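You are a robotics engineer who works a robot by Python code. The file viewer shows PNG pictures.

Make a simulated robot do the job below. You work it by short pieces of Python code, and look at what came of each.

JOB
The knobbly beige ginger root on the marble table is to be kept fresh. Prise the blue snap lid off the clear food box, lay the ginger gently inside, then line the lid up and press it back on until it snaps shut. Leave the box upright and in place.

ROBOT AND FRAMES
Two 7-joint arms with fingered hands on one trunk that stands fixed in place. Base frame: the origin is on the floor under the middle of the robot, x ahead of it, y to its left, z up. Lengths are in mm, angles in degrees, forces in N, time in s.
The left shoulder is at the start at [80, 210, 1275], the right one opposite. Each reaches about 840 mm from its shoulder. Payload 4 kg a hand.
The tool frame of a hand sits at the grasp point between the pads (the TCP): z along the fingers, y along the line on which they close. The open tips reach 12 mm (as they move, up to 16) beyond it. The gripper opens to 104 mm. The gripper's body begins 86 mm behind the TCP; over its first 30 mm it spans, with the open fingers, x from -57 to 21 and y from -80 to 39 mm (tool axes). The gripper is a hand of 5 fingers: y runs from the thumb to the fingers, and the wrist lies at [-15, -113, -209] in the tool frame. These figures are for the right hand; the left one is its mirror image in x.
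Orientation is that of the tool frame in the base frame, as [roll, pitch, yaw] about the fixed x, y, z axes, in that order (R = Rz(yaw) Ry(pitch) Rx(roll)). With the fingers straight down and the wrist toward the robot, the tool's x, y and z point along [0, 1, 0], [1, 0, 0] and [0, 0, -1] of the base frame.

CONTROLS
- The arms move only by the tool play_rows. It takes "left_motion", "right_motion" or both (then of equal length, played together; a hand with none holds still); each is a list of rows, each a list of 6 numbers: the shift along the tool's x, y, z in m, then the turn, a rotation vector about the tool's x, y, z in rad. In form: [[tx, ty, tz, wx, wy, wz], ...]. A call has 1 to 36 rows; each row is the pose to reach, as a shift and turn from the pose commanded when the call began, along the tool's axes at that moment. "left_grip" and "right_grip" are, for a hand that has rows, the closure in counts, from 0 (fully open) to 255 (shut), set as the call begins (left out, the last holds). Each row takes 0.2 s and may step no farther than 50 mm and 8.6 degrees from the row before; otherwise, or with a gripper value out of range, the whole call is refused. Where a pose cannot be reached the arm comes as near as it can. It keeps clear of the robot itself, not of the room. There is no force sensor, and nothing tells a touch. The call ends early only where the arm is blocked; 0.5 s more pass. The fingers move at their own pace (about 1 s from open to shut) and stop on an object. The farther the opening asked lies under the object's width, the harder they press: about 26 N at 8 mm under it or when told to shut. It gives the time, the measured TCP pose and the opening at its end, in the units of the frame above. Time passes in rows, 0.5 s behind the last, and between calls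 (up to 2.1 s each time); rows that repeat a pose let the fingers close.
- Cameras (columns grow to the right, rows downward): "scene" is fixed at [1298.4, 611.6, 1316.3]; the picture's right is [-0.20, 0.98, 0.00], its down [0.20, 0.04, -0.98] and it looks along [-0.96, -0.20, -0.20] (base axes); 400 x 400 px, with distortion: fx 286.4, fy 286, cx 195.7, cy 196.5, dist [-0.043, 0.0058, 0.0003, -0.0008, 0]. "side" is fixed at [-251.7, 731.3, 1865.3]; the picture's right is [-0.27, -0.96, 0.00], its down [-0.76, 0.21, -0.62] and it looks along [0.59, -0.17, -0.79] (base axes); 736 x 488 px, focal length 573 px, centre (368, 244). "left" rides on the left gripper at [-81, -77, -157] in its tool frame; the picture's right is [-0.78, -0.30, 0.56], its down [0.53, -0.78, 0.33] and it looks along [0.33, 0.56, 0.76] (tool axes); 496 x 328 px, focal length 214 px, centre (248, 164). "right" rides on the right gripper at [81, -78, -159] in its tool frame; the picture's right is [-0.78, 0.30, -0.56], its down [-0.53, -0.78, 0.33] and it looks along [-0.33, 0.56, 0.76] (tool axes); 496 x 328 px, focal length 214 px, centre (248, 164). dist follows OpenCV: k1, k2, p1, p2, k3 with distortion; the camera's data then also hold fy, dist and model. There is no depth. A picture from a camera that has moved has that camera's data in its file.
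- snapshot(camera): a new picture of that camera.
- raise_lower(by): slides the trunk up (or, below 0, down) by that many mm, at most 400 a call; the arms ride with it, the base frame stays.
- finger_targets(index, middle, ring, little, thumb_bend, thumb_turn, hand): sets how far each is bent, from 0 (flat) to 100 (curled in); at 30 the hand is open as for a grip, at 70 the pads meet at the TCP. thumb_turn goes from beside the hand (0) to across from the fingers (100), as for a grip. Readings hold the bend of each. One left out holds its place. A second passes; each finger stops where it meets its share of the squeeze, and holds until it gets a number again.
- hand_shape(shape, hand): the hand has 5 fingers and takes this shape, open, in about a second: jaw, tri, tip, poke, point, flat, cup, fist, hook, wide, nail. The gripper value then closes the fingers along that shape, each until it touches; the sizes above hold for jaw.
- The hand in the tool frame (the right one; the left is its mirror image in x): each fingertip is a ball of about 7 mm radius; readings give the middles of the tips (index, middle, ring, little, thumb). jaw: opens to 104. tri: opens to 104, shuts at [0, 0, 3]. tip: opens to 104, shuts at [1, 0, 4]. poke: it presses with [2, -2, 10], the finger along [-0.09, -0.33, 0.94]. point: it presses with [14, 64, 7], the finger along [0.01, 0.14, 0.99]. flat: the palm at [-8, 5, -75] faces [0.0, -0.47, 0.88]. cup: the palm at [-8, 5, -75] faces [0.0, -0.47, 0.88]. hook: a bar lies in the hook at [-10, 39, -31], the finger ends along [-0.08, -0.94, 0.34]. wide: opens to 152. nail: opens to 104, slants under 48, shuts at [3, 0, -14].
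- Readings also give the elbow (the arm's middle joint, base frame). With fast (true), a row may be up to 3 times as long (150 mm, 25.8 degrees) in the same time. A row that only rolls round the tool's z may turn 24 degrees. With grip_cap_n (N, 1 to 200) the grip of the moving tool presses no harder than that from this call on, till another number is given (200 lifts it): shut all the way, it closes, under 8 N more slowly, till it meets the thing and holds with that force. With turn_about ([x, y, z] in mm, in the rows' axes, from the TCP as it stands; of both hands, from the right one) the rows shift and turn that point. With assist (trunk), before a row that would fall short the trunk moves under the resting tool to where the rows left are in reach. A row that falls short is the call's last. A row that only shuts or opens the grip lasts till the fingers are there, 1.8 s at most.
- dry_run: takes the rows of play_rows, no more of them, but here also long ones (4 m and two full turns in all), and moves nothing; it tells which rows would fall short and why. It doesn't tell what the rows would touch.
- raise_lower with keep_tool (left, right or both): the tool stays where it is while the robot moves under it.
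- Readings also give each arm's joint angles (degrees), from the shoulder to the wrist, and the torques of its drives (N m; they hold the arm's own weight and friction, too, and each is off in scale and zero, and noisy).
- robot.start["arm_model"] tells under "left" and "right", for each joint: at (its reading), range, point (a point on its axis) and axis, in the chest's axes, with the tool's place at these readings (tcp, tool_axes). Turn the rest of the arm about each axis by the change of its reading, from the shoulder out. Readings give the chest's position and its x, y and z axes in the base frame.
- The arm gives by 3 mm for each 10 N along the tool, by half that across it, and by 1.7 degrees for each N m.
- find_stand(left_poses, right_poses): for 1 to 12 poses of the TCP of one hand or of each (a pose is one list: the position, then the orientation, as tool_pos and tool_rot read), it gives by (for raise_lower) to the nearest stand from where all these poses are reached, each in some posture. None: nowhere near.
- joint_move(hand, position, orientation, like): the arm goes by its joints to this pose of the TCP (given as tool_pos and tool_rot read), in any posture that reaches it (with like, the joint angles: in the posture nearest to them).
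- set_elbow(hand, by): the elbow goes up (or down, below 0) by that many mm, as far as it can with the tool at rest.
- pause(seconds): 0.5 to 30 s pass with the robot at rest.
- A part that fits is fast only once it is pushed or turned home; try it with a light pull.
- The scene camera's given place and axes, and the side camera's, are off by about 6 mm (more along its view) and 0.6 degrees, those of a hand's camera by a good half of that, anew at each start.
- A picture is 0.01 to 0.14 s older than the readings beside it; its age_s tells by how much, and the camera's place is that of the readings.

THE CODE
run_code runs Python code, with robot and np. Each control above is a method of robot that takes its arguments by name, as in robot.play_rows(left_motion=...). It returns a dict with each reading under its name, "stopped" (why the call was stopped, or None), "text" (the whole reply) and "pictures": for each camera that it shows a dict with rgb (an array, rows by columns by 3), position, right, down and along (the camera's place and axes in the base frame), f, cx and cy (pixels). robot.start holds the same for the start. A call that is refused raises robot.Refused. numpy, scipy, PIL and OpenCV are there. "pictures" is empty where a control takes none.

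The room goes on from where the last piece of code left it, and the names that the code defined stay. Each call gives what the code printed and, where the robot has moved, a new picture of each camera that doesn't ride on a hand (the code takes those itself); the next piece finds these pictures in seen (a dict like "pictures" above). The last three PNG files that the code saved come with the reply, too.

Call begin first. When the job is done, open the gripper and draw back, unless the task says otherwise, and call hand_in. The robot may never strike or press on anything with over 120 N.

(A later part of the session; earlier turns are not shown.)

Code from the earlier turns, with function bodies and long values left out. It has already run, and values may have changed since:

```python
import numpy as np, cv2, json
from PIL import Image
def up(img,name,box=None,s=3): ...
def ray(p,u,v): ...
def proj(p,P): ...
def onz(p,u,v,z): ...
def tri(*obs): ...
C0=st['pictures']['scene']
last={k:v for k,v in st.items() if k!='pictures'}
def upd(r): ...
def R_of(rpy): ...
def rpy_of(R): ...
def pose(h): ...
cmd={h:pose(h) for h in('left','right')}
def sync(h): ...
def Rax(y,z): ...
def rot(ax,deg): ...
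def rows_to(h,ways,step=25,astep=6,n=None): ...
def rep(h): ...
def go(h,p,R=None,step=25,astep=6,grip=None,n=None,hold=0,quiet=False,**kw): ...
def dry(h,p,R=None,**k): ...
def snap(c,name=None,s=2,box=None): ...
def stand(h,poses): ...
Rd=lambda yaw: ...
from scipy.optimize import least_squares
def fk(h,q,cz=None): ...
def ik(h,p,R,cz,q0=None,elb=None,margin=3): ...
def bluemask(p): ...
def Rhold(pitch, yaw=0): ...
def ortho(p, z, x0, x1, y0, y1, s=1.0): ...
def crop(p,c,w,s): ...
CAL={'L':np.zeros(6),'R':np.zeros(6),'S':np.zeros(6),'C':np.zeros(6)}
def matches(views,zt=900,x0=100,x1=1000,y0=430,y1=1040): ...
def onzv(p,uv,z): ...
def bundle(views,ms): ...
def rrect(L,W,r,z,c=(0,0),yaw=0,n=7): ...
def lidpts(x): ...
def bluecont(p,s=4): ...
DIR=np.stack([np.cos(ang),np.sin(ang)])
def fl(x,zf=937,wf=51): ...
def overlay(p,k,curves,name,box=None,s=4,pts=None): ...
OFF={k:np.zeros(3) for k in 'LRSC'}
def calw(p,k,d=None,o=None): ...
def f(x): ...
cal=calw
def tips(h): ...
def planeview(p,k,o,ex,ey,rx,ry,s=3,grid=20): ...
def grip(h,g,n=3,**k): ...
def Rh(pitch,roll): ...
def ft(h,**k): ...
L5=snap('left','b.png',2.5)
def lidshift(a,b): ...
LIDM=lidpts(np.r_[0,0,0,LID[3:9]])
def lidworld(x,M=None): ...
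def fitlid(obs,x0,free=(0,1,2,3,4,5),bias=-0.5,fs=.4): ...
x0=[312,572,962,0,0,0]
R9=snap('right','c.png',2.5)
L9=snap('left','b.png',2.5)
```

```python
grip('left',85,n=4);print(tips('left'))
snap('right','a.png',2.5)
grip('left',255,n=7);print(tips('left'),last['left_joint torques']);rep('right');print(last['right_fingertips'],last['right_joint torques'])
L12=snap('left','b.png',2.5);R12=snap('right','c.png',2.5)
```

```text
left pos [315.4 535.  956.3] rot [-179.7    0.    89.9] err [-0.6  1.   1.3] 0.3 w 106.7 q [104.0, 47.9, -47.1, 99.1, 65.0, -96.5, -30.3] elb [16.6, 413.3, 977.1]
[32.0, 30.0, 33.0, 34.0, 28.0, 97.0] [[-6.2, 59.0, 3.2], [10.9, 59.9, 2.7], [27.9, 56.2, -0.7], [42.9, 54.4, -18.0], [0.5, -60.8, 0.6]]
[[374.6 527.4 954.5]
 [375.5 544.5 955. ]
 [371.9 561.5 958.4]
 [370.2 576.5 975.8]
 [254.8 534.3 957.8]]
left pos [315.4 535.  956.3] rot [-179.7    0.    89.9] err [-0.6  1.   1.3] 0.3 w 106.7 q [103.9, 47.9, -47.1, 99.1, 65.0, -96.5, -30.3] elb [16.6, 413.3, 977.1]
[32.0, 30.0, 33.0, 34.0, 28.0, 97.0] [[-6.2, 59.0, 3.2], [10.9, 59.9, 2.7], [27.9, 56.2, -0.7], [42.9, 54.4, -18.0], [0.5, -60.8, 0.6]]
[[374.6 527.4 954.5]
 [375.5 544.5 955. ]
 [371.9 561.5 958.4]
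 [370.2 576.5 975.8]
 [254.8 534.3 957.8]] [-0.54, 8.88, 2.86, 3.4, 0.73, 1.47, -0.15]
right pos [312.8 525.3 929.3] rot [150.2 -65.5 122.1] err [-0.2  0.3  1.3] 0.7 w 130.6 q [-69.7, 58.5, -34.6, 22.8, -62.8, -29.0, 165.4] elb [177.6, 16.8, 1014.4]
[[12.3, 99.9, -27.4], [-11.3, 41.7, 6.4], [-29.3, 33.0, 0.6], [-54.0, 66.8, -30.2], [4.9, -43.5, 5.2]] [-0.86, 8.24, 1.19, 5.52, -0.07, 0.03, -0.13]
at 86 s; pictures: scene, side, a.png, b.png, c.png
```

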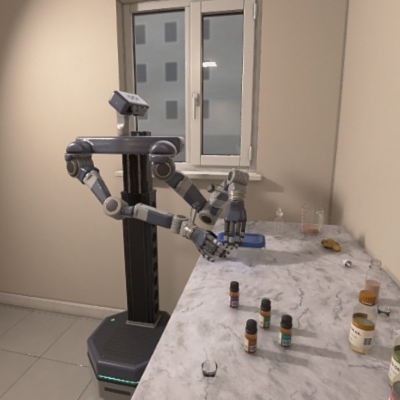

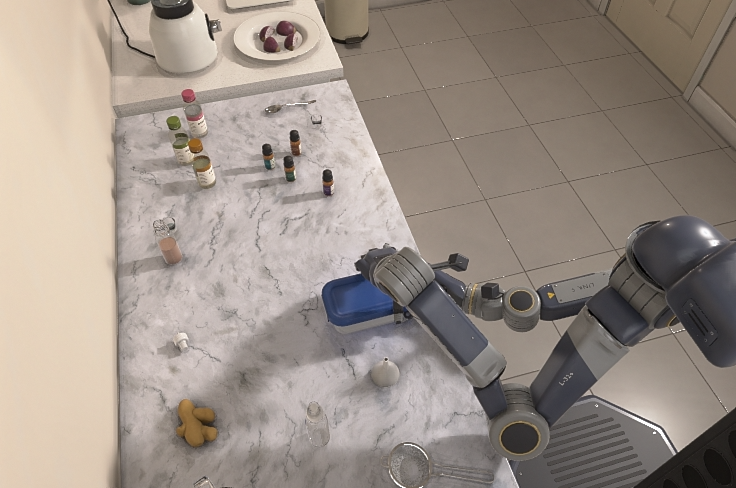

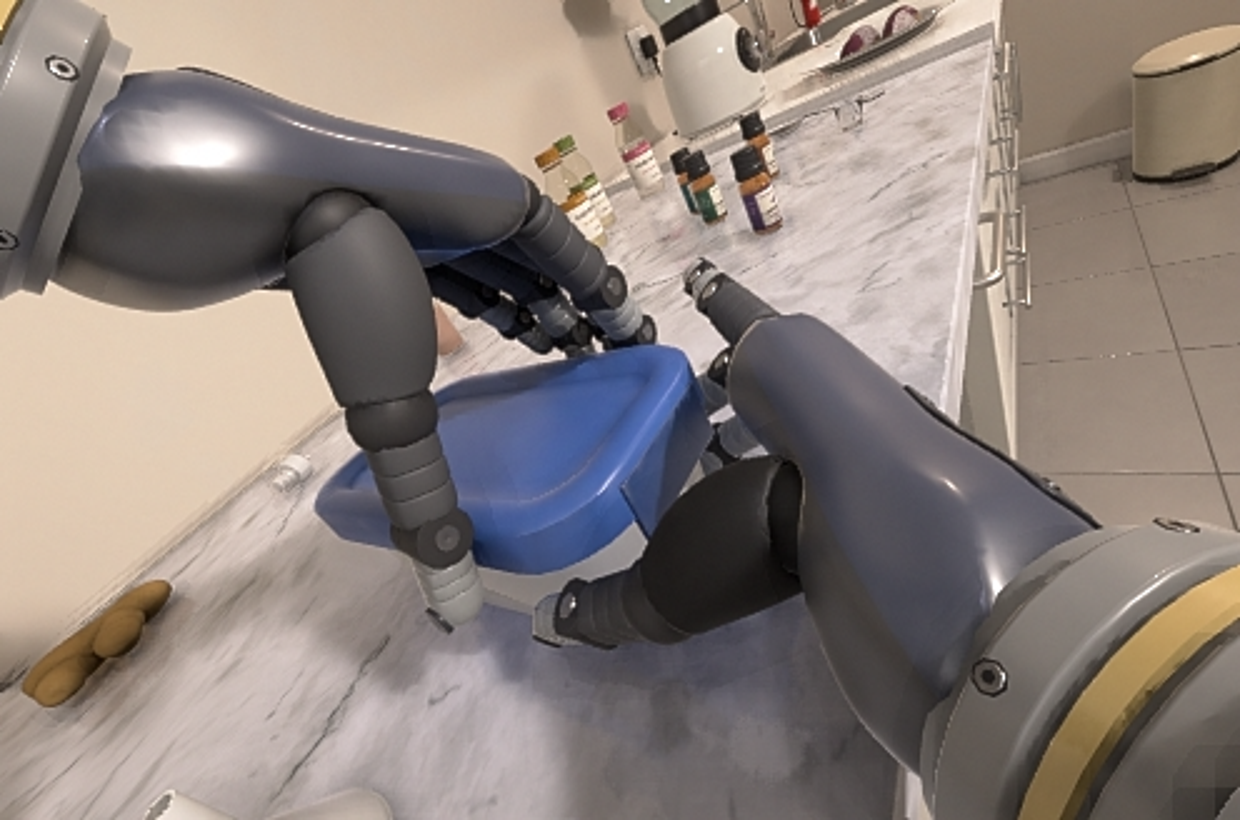

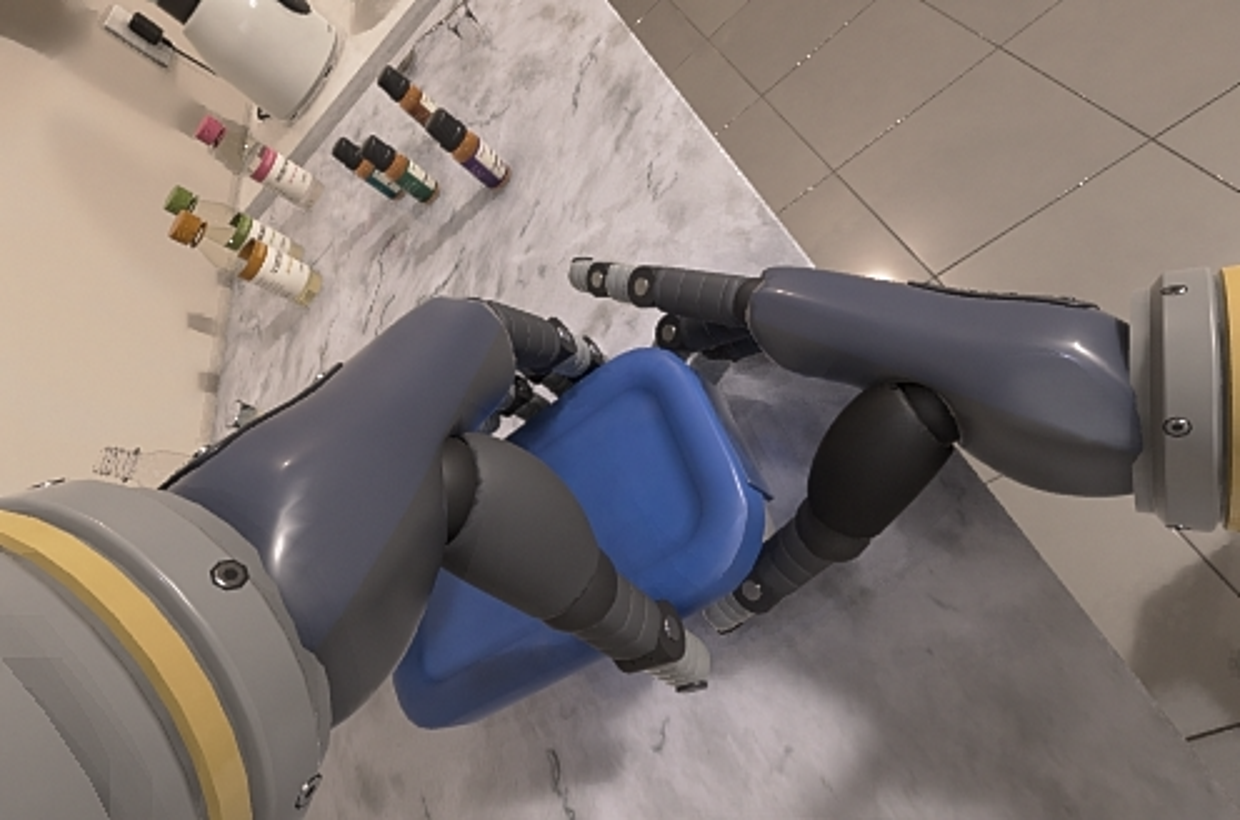

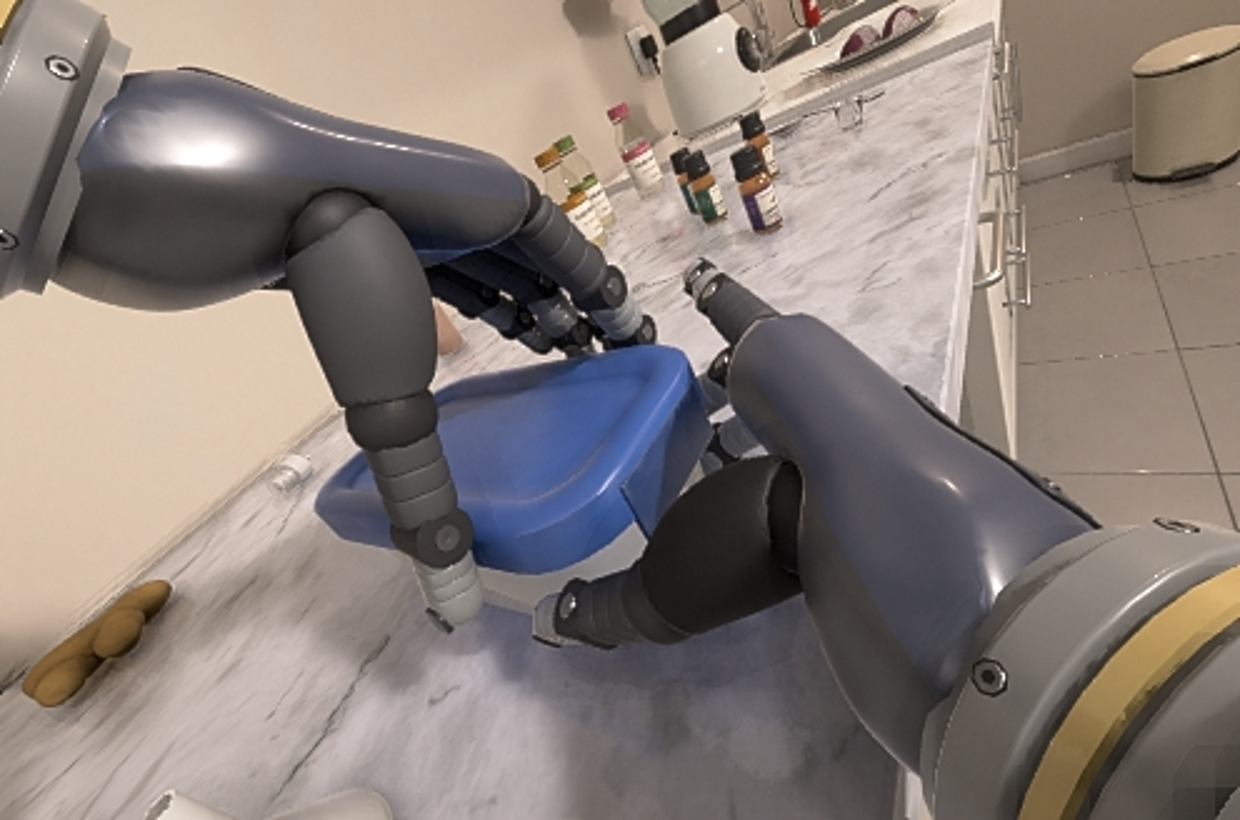

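```python
PL0=np.array([316,534,955.]);HINGE=np.array([316,655,955.])
def prise(h):
    Rr=rot([1,0,0],-np.degrees(h/121.));return HINGE+Rr@(PL0-HINGE),Rr@Rd(0)
def state():
    print(' L err',pose('left')[0]-cmd['left'][0],'w',last['left_width'],'tq',last['left_joint torques'],'\n R pos',pose('right')[0],np.array(last['right_tool_rot']),'tq',last['right_joint torques'],last['right_fingertips'][1],last['right_fingertips'][4])
out=[]
for h in (3,6,9,12):
    go('left',*prise(h),n=2,quiet=True);print(h);state()
    p=snap('right');out.append(np.array(Image.fromarray(p['rgb']).crop((100,90,330,280)).resize((690,570),Image.BICUBIC)))
Image.fromarray(np.vstack([np.hstack(out[:2]),np.hstack(out[2:])])).save('a.png')
```

```text
3
 L err [-0.8 -0.3  0.3] w 106.7 tq [-0.53, 9.83, 2.78, 3.35, 0.75, 1.35, -0.1] 
 R pos [313.1 525.3 929.5] [150.6 -65.6 121.6] tq [-1.44, 8.36, 1.27, 5.45, -0.08, 0.11, -0.25] [-11.3, 41.7, 6.4] [4.9, -43.5, 5.2]
6
 L err [ 0.3 -0.4  0.7] w 104.5 tq [0.06, 10.23, 3.38, 4.0, 0.82, 1.09, -0.12] 
 R pos [313.3 525.4 929.7] [151.  -65.6 121. ] tq [-1.17, 7.91, 1.81, 5.08, -0.14, 0.17, -0.37] [-13.3, 41.7, 5.8] [5.6, -43.7, 4.4]
9
 L err [ 0.3 -0.2 -1.6] w 101.2 tq [0.13, 11.04, 3.51, 3.92, 0.75, 1.1, -0.04] 
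 R pos [312.9 525.8 929.5] [151.2 -65.6 121. ] tq [-0.51, 7.76, 1.47, 5.44, -0.06, 0.05, -0.23] [-13.3, 41.7, 5.8] [5.6, -43.7, 4.4]
12
 L err [-1.1 -0.6  0.6] w 96.8 tq [0.13, 10.52, 3.37, 3.79, 0.76, 1.05, -0.05] 
 R pos [312.7 525.5 929.4] [150.4 -65.6 121.7] tq [-0.36, 7.8, 1.0, 5.17, -0.15, 0.05, -0.17] [-13.3, 41.7, 5.8] [5.6, -43.7, 4.4]
at 89 s; pictures: scene, side, a.png
```

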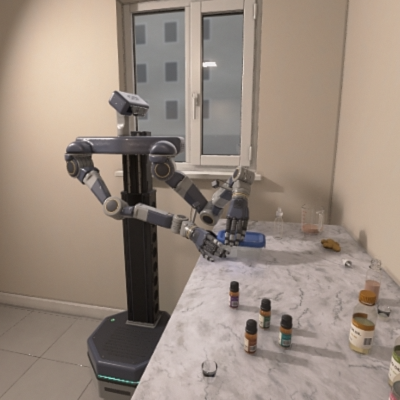

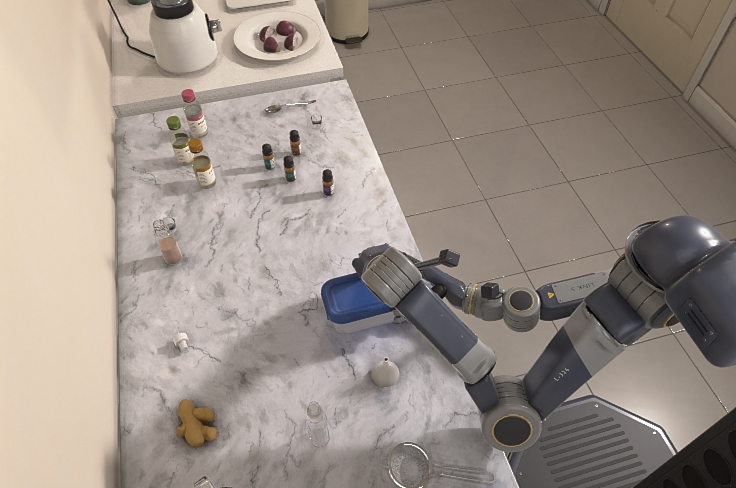

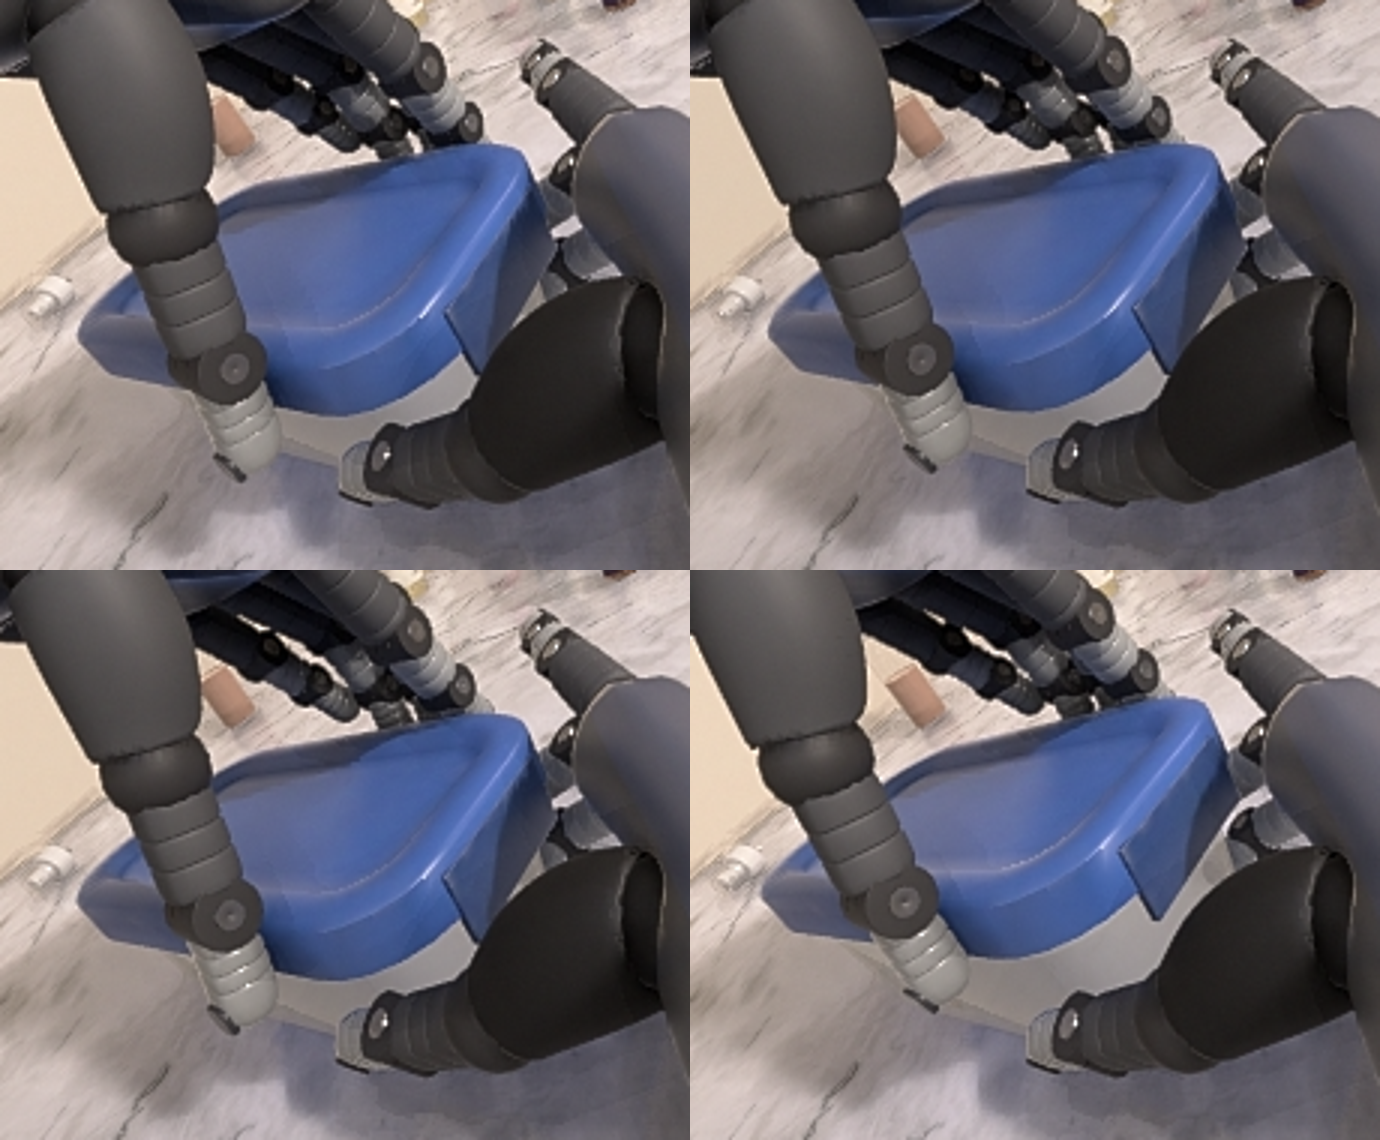

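```python
print(last['left_bend'],last['left_fingertips'])
p,R=cmd['left'];go('left',p+[0,0,7],R,n=3);state();print(last['left_bend'],last['left_fingertips'])
L13=snap('left','b.png',2.5);R13=snap('right','c.png',2.5)
up(snap('scene')['rgb'],'a.png',(180,195,280,275),10)
```

```text
[32.0, 33.0, 35.0, 36.0, 32.0, 98.0] [[-6.4, 56.1, 4.0], [11.7, 54.9, 4.3], [28.4, 53.9, 1.5], [42.9, 52.4, -16.0], [0.5, -56.2, 2.3]]
left pos [315.6 533.2 973.9] rot [180.    5.8  90. ] err [-0.4 -1.4 -0.1] 0.1 w 96.8 q [99.8, 49.8, -40.5, 94.7, 68.6, -101.6, -28.4] elb [29.8, 422.4, 979.9]
 L err [-0.4 -1.4 -0.1] w 96.8 tq [0.56, 11.14, 3.65, 3.21, 0.49, 1.1, -0.19] 
 R pos [312.7 525.7 929.4] [150.6 -65.6 121.5] tq [-0.27, 7.37, 1.15, 5.3, -0.14, -0.04, -0.16] [-13.3, 41.7, 5.8] [5.6, -43.7, 4.4]
[32.0, 34.0, 35.0, 36.0, 34.0, 98.0] [[-5.6, 54.5, 4.1], [11.1, 55.2, 4.7], [28.4, 52.8, 1.9], [42.9, 52.4, -16.0], [-0.2, -54.8, 2.8]]
at 90 s; pictures: scene, side, b.png, c.png, a.png
```

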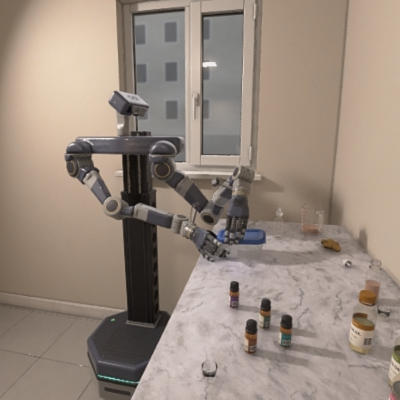

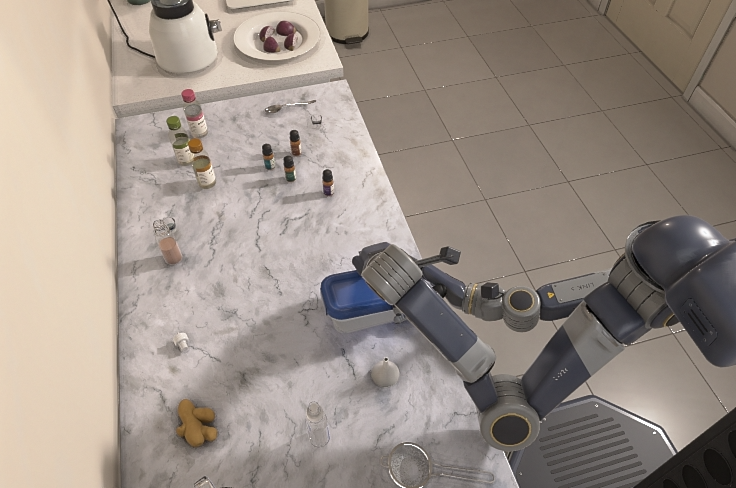

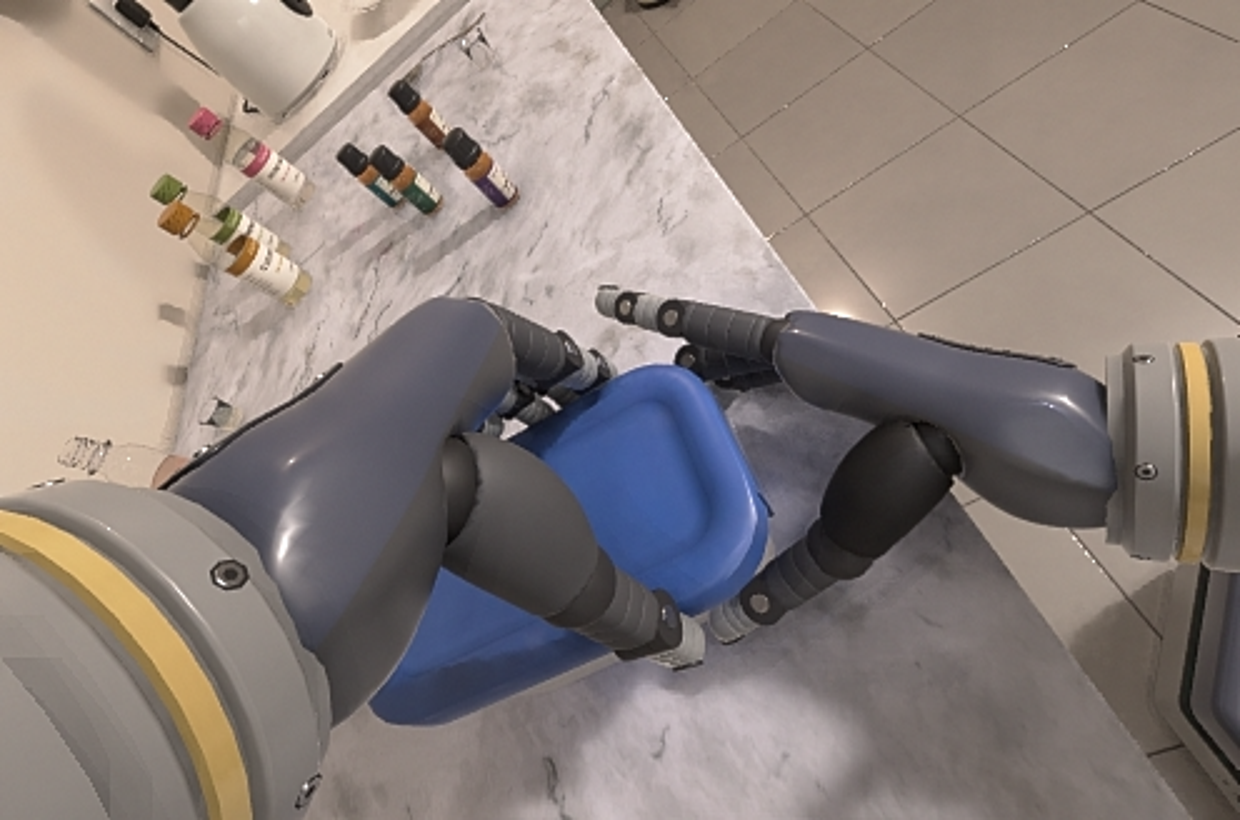

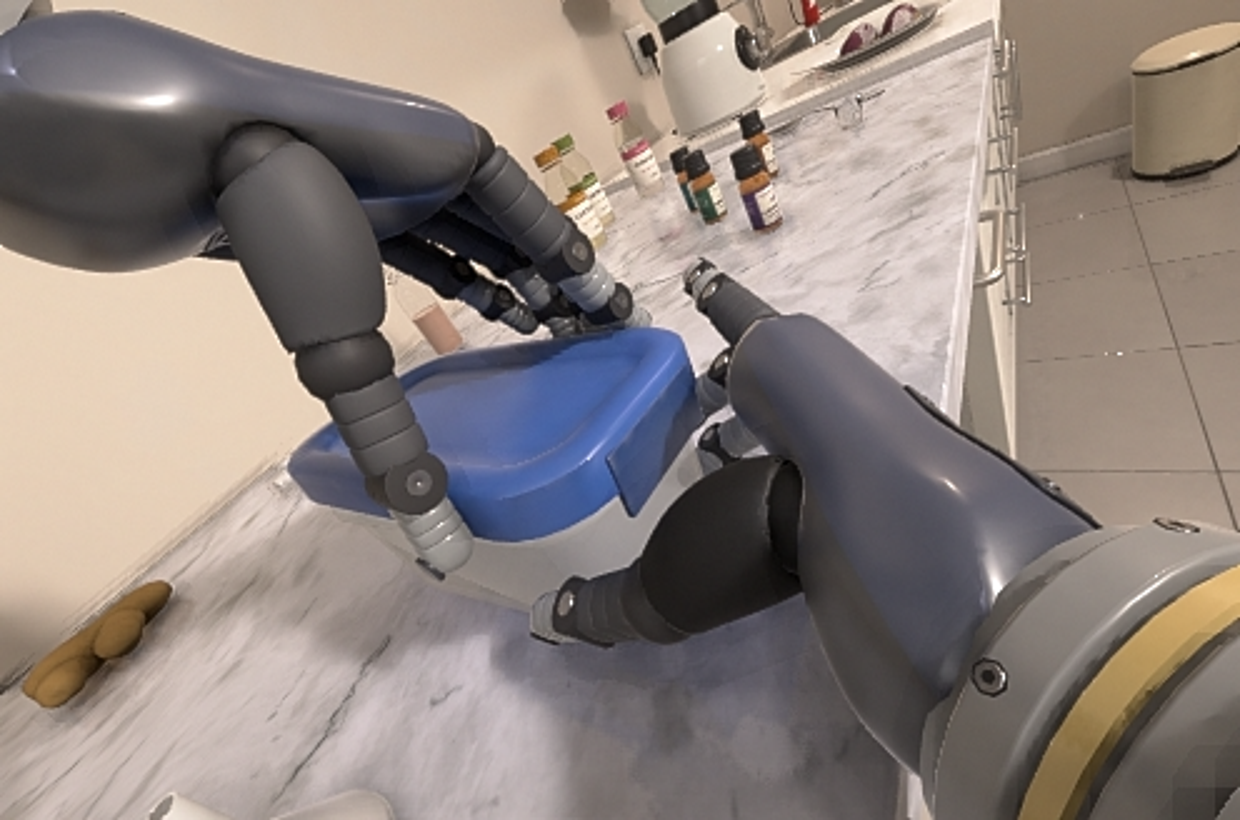

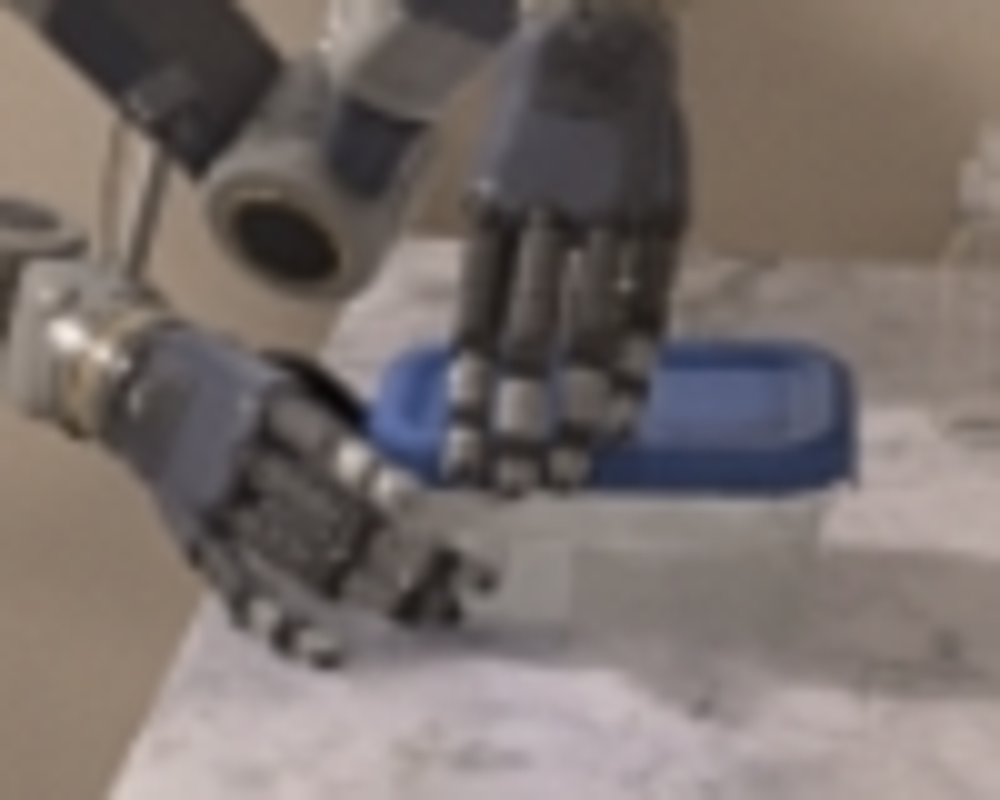

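```python
p,R=cmd['left'];go('left',p+[0,8,35],R,step=7);state();print(last['left_bend'],last['left_fingertips'])
L14=snap('left','b.png',2.5);R14=snap('right','c.png',2.5);C14=snap('scene');S14=snap('side')
up(C14['rgb'],'a.png',(180,195,280,275),10)
```

```text
left pos [ 316.4  543.3 1009.1] rot [180.    5.8  89.9] err [0.4 0.7 0.1] 0.2 w 98.0 q [97.6, 55.8, -37.4, 92.2, 71.7, -104.4, -25.9] elb [35.3, 444.9, 1000.6]
 L err [0.4 0.7 0.1] w 98.0 tq [0.89, 10.92, 3.43, 3.34, 0.6, 0.87, -0.15] 
 R pos [312.4 526.  928.9] [150.8 -65.5 121.5] tq [0.2, 8.17, 1.25, 5.22, -0.06, -0.14, -0.11] [-11.9, 42.0, 5.7] [5.2, -43.5, 5.1]
[33.0, 34.0, 35.0, 36.0, 33.0, 98.0] [[-6.4, 51.7, 5.2], [11.1, 55.2, 4.7], [27.6, 54.2, 0.5], [42.9, 52.4, -16.0], [0.7, -55.2, 2.8]]
at 92 s; pictures: scene, side, b.png, c.png, a.png
```

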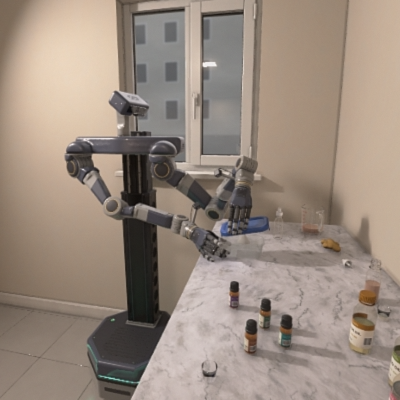

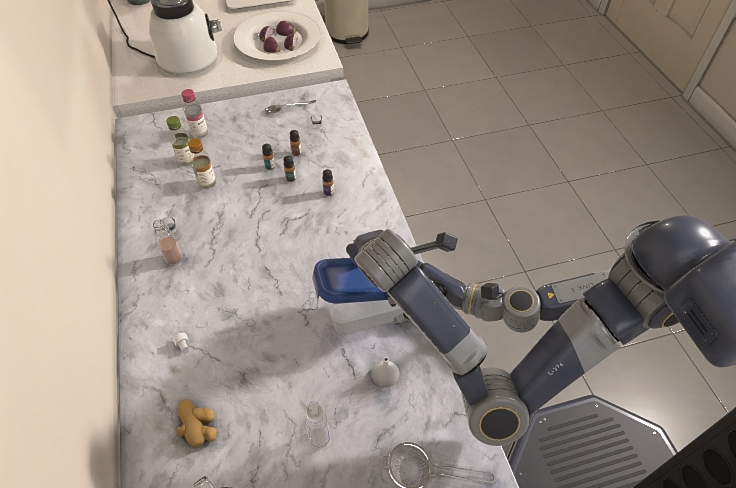

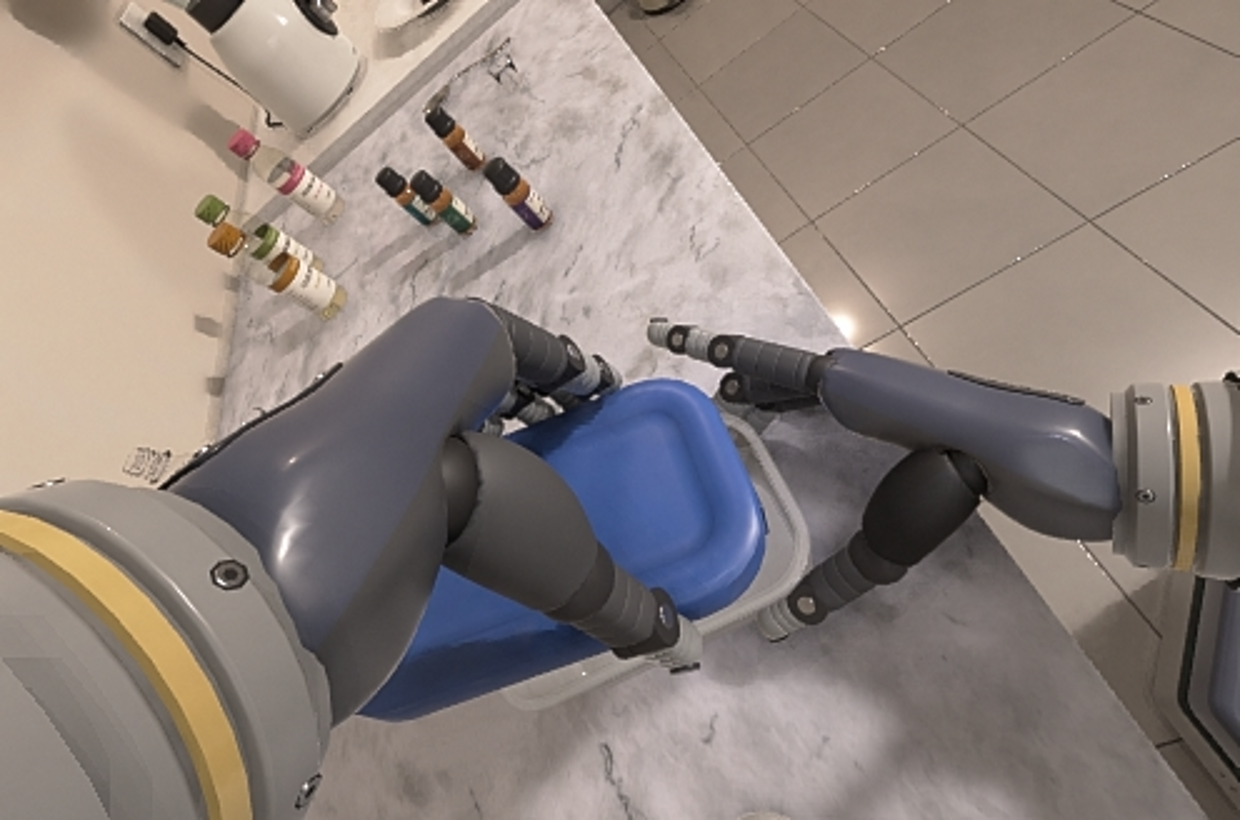

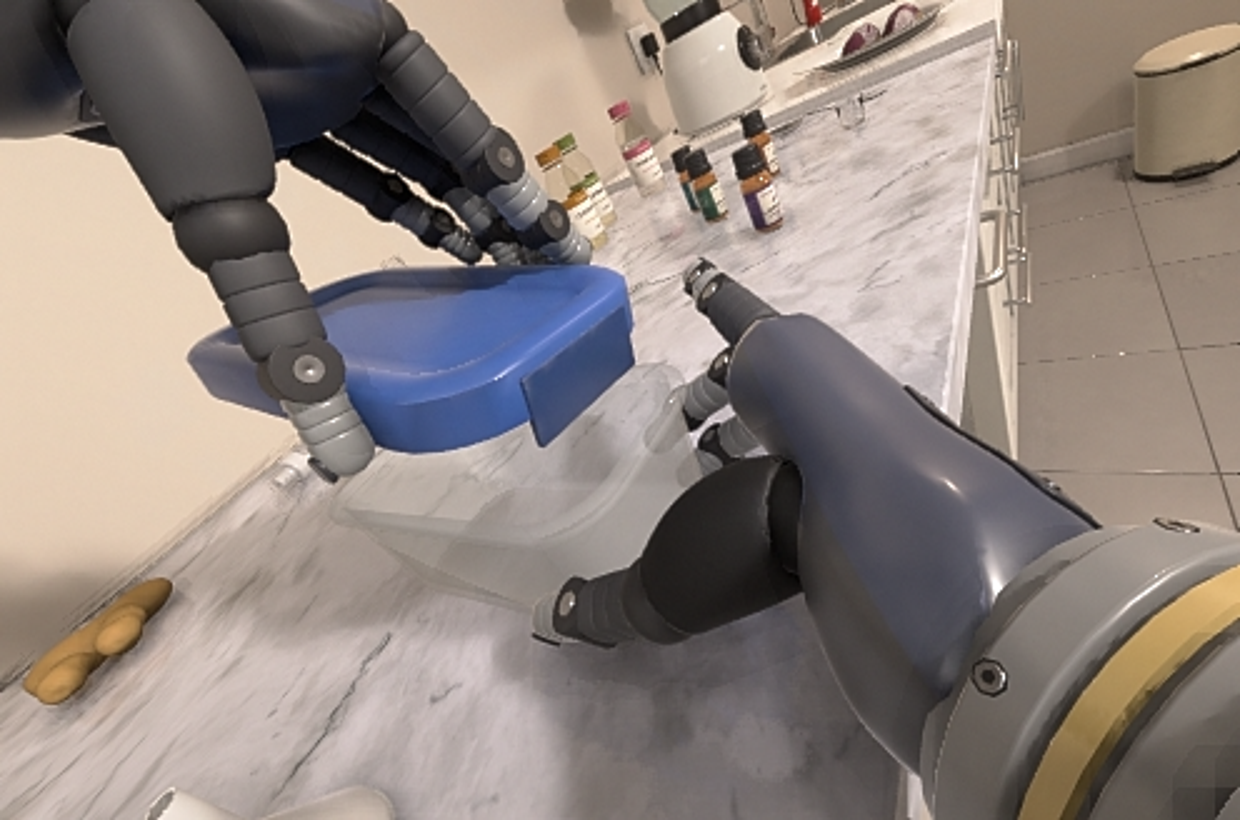

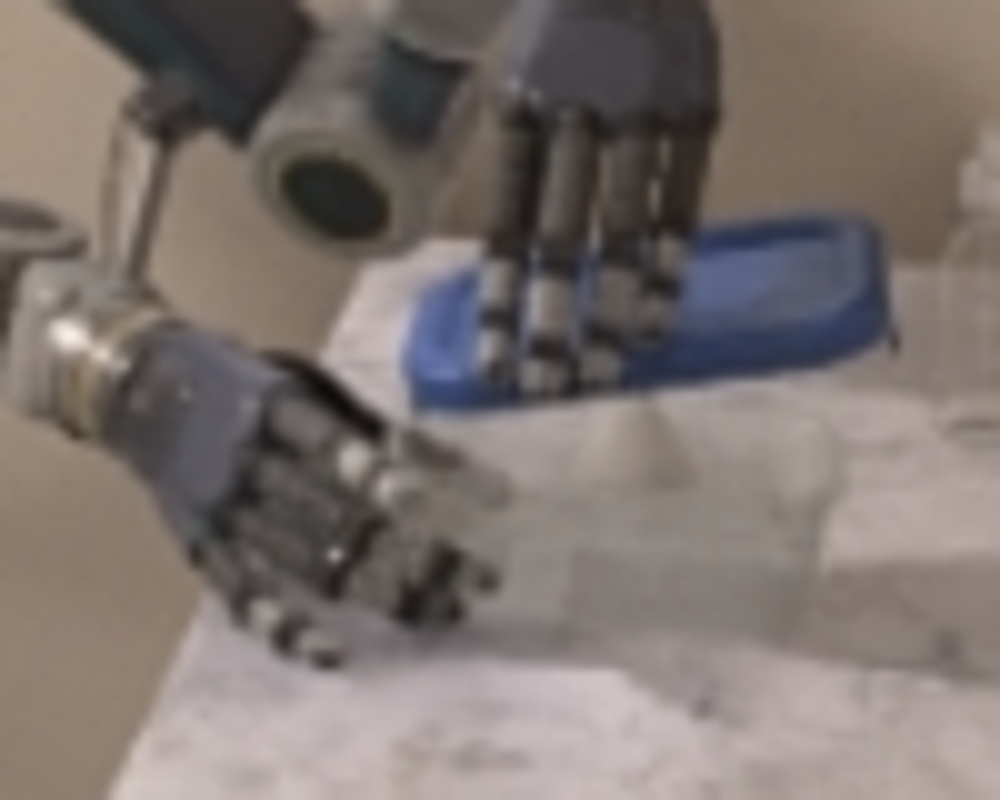

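```python
def bluecont(p,s=4,roi=None,thr=25):
    a=cv2.resize(p['rgb'].astype(np.float32),None,fx=s,fy=s,interpolation=cv2.INTER_CUBIC)
    b=(a[...,2]-a[...,0]);m=(b>thr)&(b>0.3*a[...,2])
    if roi is not None:
        mm=np.zeros_like(m);mm[roi[1]*s:roi[3]*s,roi[0]*s:roi[2]*s]=1;m&=mm
    n,l,stt,c=cv2.connectedComponentsWithStats(m.astype(np.uint8));ar=stt[1:,4]
    keep=[i+1 for i in range(len(ar)) if ar[i]>0.06*ar.max() and np.percentile(b[l==i+1],80)>40]
    cs=cv2.findContours(np.isin(l,keep).astype(np.uint8),cv2.RETR_EXTERNAL,cv2.CHAIN_APPROX_NONE)[0]
    return (np.vstack([c[:,0] for c in cs])+.5)/s-.5
def fitlid(obs,x0,free=(0,1,2,3,4,5),bias=-0.5,fs=.4,show=None):
    S=[(cal(o[0],o[1]),(bluecont(o[0],roi=o[2] if len(o)>2 else None)@DIR).max(0)) for o in obs];free=list(free)
    def full(y):
        x=np.array(x0,float);x[free]=y;return x
    def f(y):
        P=lidworld(full(y));return np.concatenate([(proj(q,P)@DIR).max(0)-s_+bias for q,s_ in S])
    s=least_squares(f,np.array(x0,float)[free],loss='soft_l1',f_scale=fs)
    s=least_squares(f,s.x,loss='cauchy',f_scale=fs)
    x=full(s.x);print('lid',x,'med',np.round(np.median(abs(s.fun)),2))
    if show:
        ims=[]
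        for o in obs:
            n=len(LIDM)//4;W=lidworld(x);uv=proj(cal(o[0],o[1]),W);c=uv.mean(0);w=int(np.ptp(uv,axis=0).max()*.65)
            box=(int(c[0]-w),int(c[1]-w),int(c[0]+w),int(c[1]+w))
            a=overlay(o[0],o[1],[W[:n],W[3*n:4*n]],None,box,500/(2*w));ims.append(cv2.resize(a,(500,500)))
        Image.fromarray(np.hstack(ims)).save(show)
    return x
# scene camera: tie it to the first lid pose
supC=(bluecont(C0,roi=(205,200,290,260))@DIR).max(0);P0=lidworld(np.array([312.2,571.7,962.4,0,0,-.2]))
s=least_squares(lambda d:(proj(cal(C0,'C',np.r_[0,0,0,d,0]),P0)@DIR).max(0)-supC,[0,0]);CAL['C']=np.r_[0,0,0,s.x,0];print(CAL['C'],np.abs(s.fun).mean())
RC=(212,200,300,280)
X14=fitlid([(R14,'R',(40,100,300,300)),(L14,'L',(120,140,340,328)),(C14,'C',RC),(S14,'S',(280,200,430,340))],[316,585,1008,10,3,0],show='a.png')
X13=fitlid([(R13,'R',(40,125,300,300)),(L13,'L',(120,140,340,328))],[316,575,975,3,3,0])
print(tips('left'))
```

```text
[ 0.   0.   0.  -0.5  0.4  0. ] 2.1515082478473726
lid [ 323.4  585.8 1014.4    6.6   10.6   -6.1] med 2.33
lid [319.6 577.3 970.2  -3.2   5.9  -1.1] med 2.26
[[ 368.3  535.1 1006.3]
 [ 371.8  552.5 1005. ]
 [ 370.8  569.4 1007.6]
 [ 369.1  586.2 1022.4]
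 [ 261.4  542.5 1008. ]]
at 92 s; pictures: a.png
```

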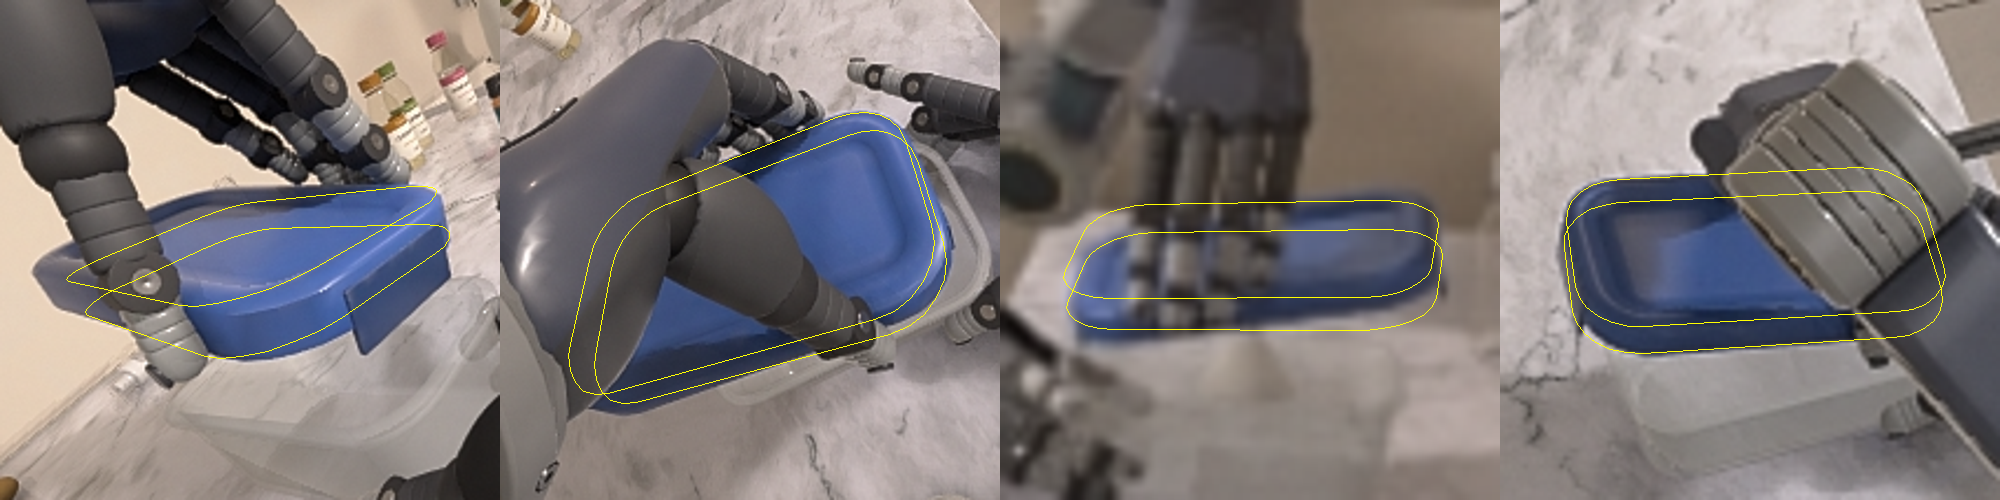

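```python
FC=np.array([[-25,-84,-6.5],[-25,-84,-27],[25,-84,-27],[25,-84,-6.5]])
def edgefit(pts,edges,x0):
    # pts: (cam,lidpoint,uv); edges: (cam,uv) points on the silhouette
    def f(x):
        e=[]
        for q,P,uv in pts:e+=list(proj(q,lidworld(x,np.array([P],float)))[0]-uv)
        for q,uvs in edges:
            H=cv2.convexHull(proj(q,lidworld(x,LIDM)).astype(np.float32))
            e+=[cv2.pointPolygonTest(H,(float(u),float(v)),True) for u,v in uvs]
        return e
    s=least_squares(f,x0,diff_step=None,jac=lambda x:np.array([(np.array(f(x+d))-f(x-d))/.1 for d in np.eye(6)*.05]).T);print(s.x,np.round(s.fun,1));return s.x
qR,qL,qC=cal(R14,'R'),cal(L14,'L'),cal(C14,'C')
g=lambda l:[(np.array(a)+.5)/2.5-.5 for a in l]
X14=edgefit([(qR,P,uv) for P,uv in zip(FC,g([(521,377),(539,447),(635,362),(626,307)]))],
 [(qR,g([(187,356),(210,392),(260,408),(430,453),(410,268),(590,265),(626,285)])),(qL,g([(400,721),(520,686),(690,619),(764,530),(660,378),(540,421),(725,420)]))],np.array([320,585,1014,10,6,0.]))
W=lidworld(X14);n=len(LIDM)//4
Image.fromarray(np.hstack([cv2.resize(overlay(p,k,[W[:n],W[3*n:4*n]],None,b,500/(b[2]-b[0])),(500,500)) for p,k,b in[(R14,'R',(60,40,280,260)),(C14,'C',(205,190,285,270)),(S14,'S',(300,220,430,350))]])).save('a.png')
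print((tips('left')-X14[:3])@R_of(X14[3:]))
```

```text
[ 321.3  582.8 1019.2   12.2    9.7   -0.6] [-0.7  1.7  0.8  0.4  0.4  1.  -0.6 -0.2 -0.   0.   0.1 -2.3 -0.4  0.3  1.6  1.2 -1.2  1.7  0.3  1.2  1.2 -1.6]
[[ 49.  -47.2   5.4]
 [ 52.5 -30.2   1. ]
 [ 51.  -13.3  -0.4]
 [ 46.5   6.2  10.1]
 [-56.7 -44.4 -11.9]]
at 92 s; pictures: a.png
```

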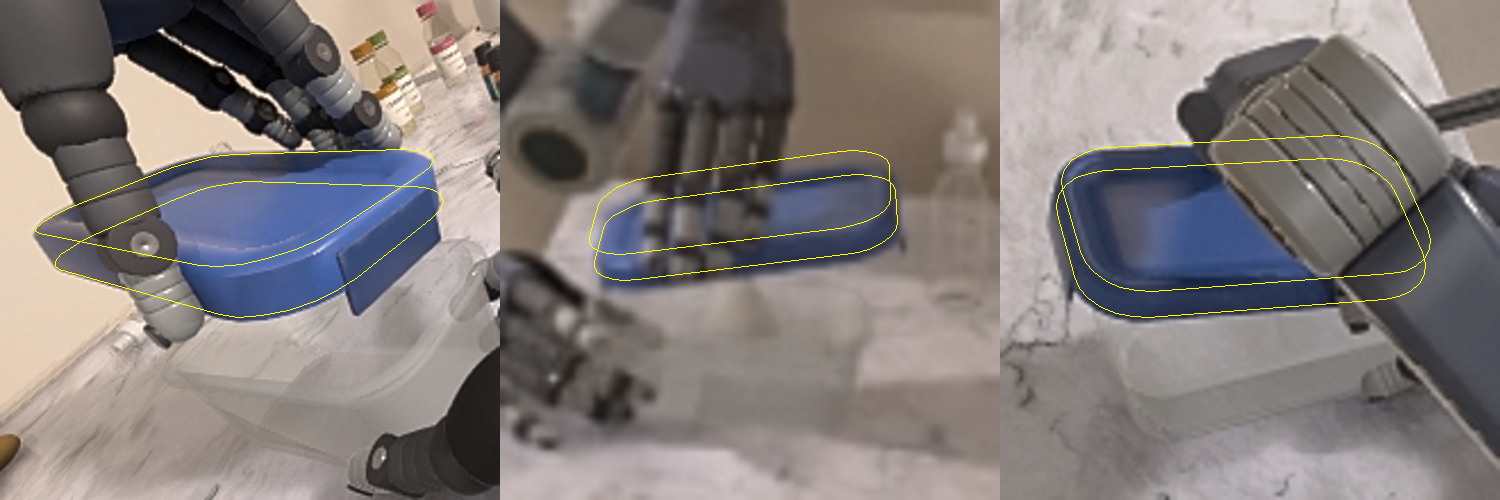

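```python
def place_pose(Xnow,Xgoal,h='left'):
    o=OFF[h[0].upper()];p,R=cmd[h]
    D=R_of(Xgoal[3:])@R_of(Xnow[3:]).T
    return Xgoal[:3]+D@(p+o-Xnow[:3])-o,D@R
Xn=np.array([321,583,1016.5,12,8,-.6])
pg,Rg=place_pose(Xn,np.array([316,574.5,969,0,2,0.3]));print(pg,rpy_of(Rg))
pm=(cmd['left'][0]+pg)/2
rows,end=rows_to('left',[(pg+[0,0,16],Rg),(pg,Rg)],step=8,astep=4)
r=upd(robot.play_rows(left_motion=rows));cmd['left']=end;print(r['stopped']);rep('left');state();print(last['left_fingertips'])
L15=snap('left','b.png',2.5);R15=snap('right','c.png',2.5);C15=snap('scene')
up(C15['rgb'],'a.png',(180,195,280,275),10)
```

```text
[312.6 533.6 969.9] [174.   17.7  90.7]
None
left pos [306.2 540.2 983.1] rot [173.2  17.4  91.1] err [-6.4  6.6 13.2] 1.0 w 95.1 q [99.6, 48.6, -33.9, 87.0, 76.1, -103.2, -28.1] elb [33.1, 416.2, 971.2]
 L err [-6.4  6.6 13.2] w 95.1 tq [-5.41, 0.3, -4.72, 1.42, 0.01, -0.9, -0.3] 
 R pos [312.6 522.6 929.4] [150.3 -65.4 121.6] tq [-4.28, 9.4, 0.9, 7.88, -0.17, 0.69, -0.15] [-12.9, 42.1, 5.1] [4.0, -41.9, 4.9]
[[-4.7, 34.6, 7.6], [11.1, 55.5, 3.9], [28.4, 59.7, 0.1], [43.0, 50.6, -15.2], [-0.8, -45.5, 4.5]]
at 94 s; pictures: scene, side, b.png, c.png, a.png
```

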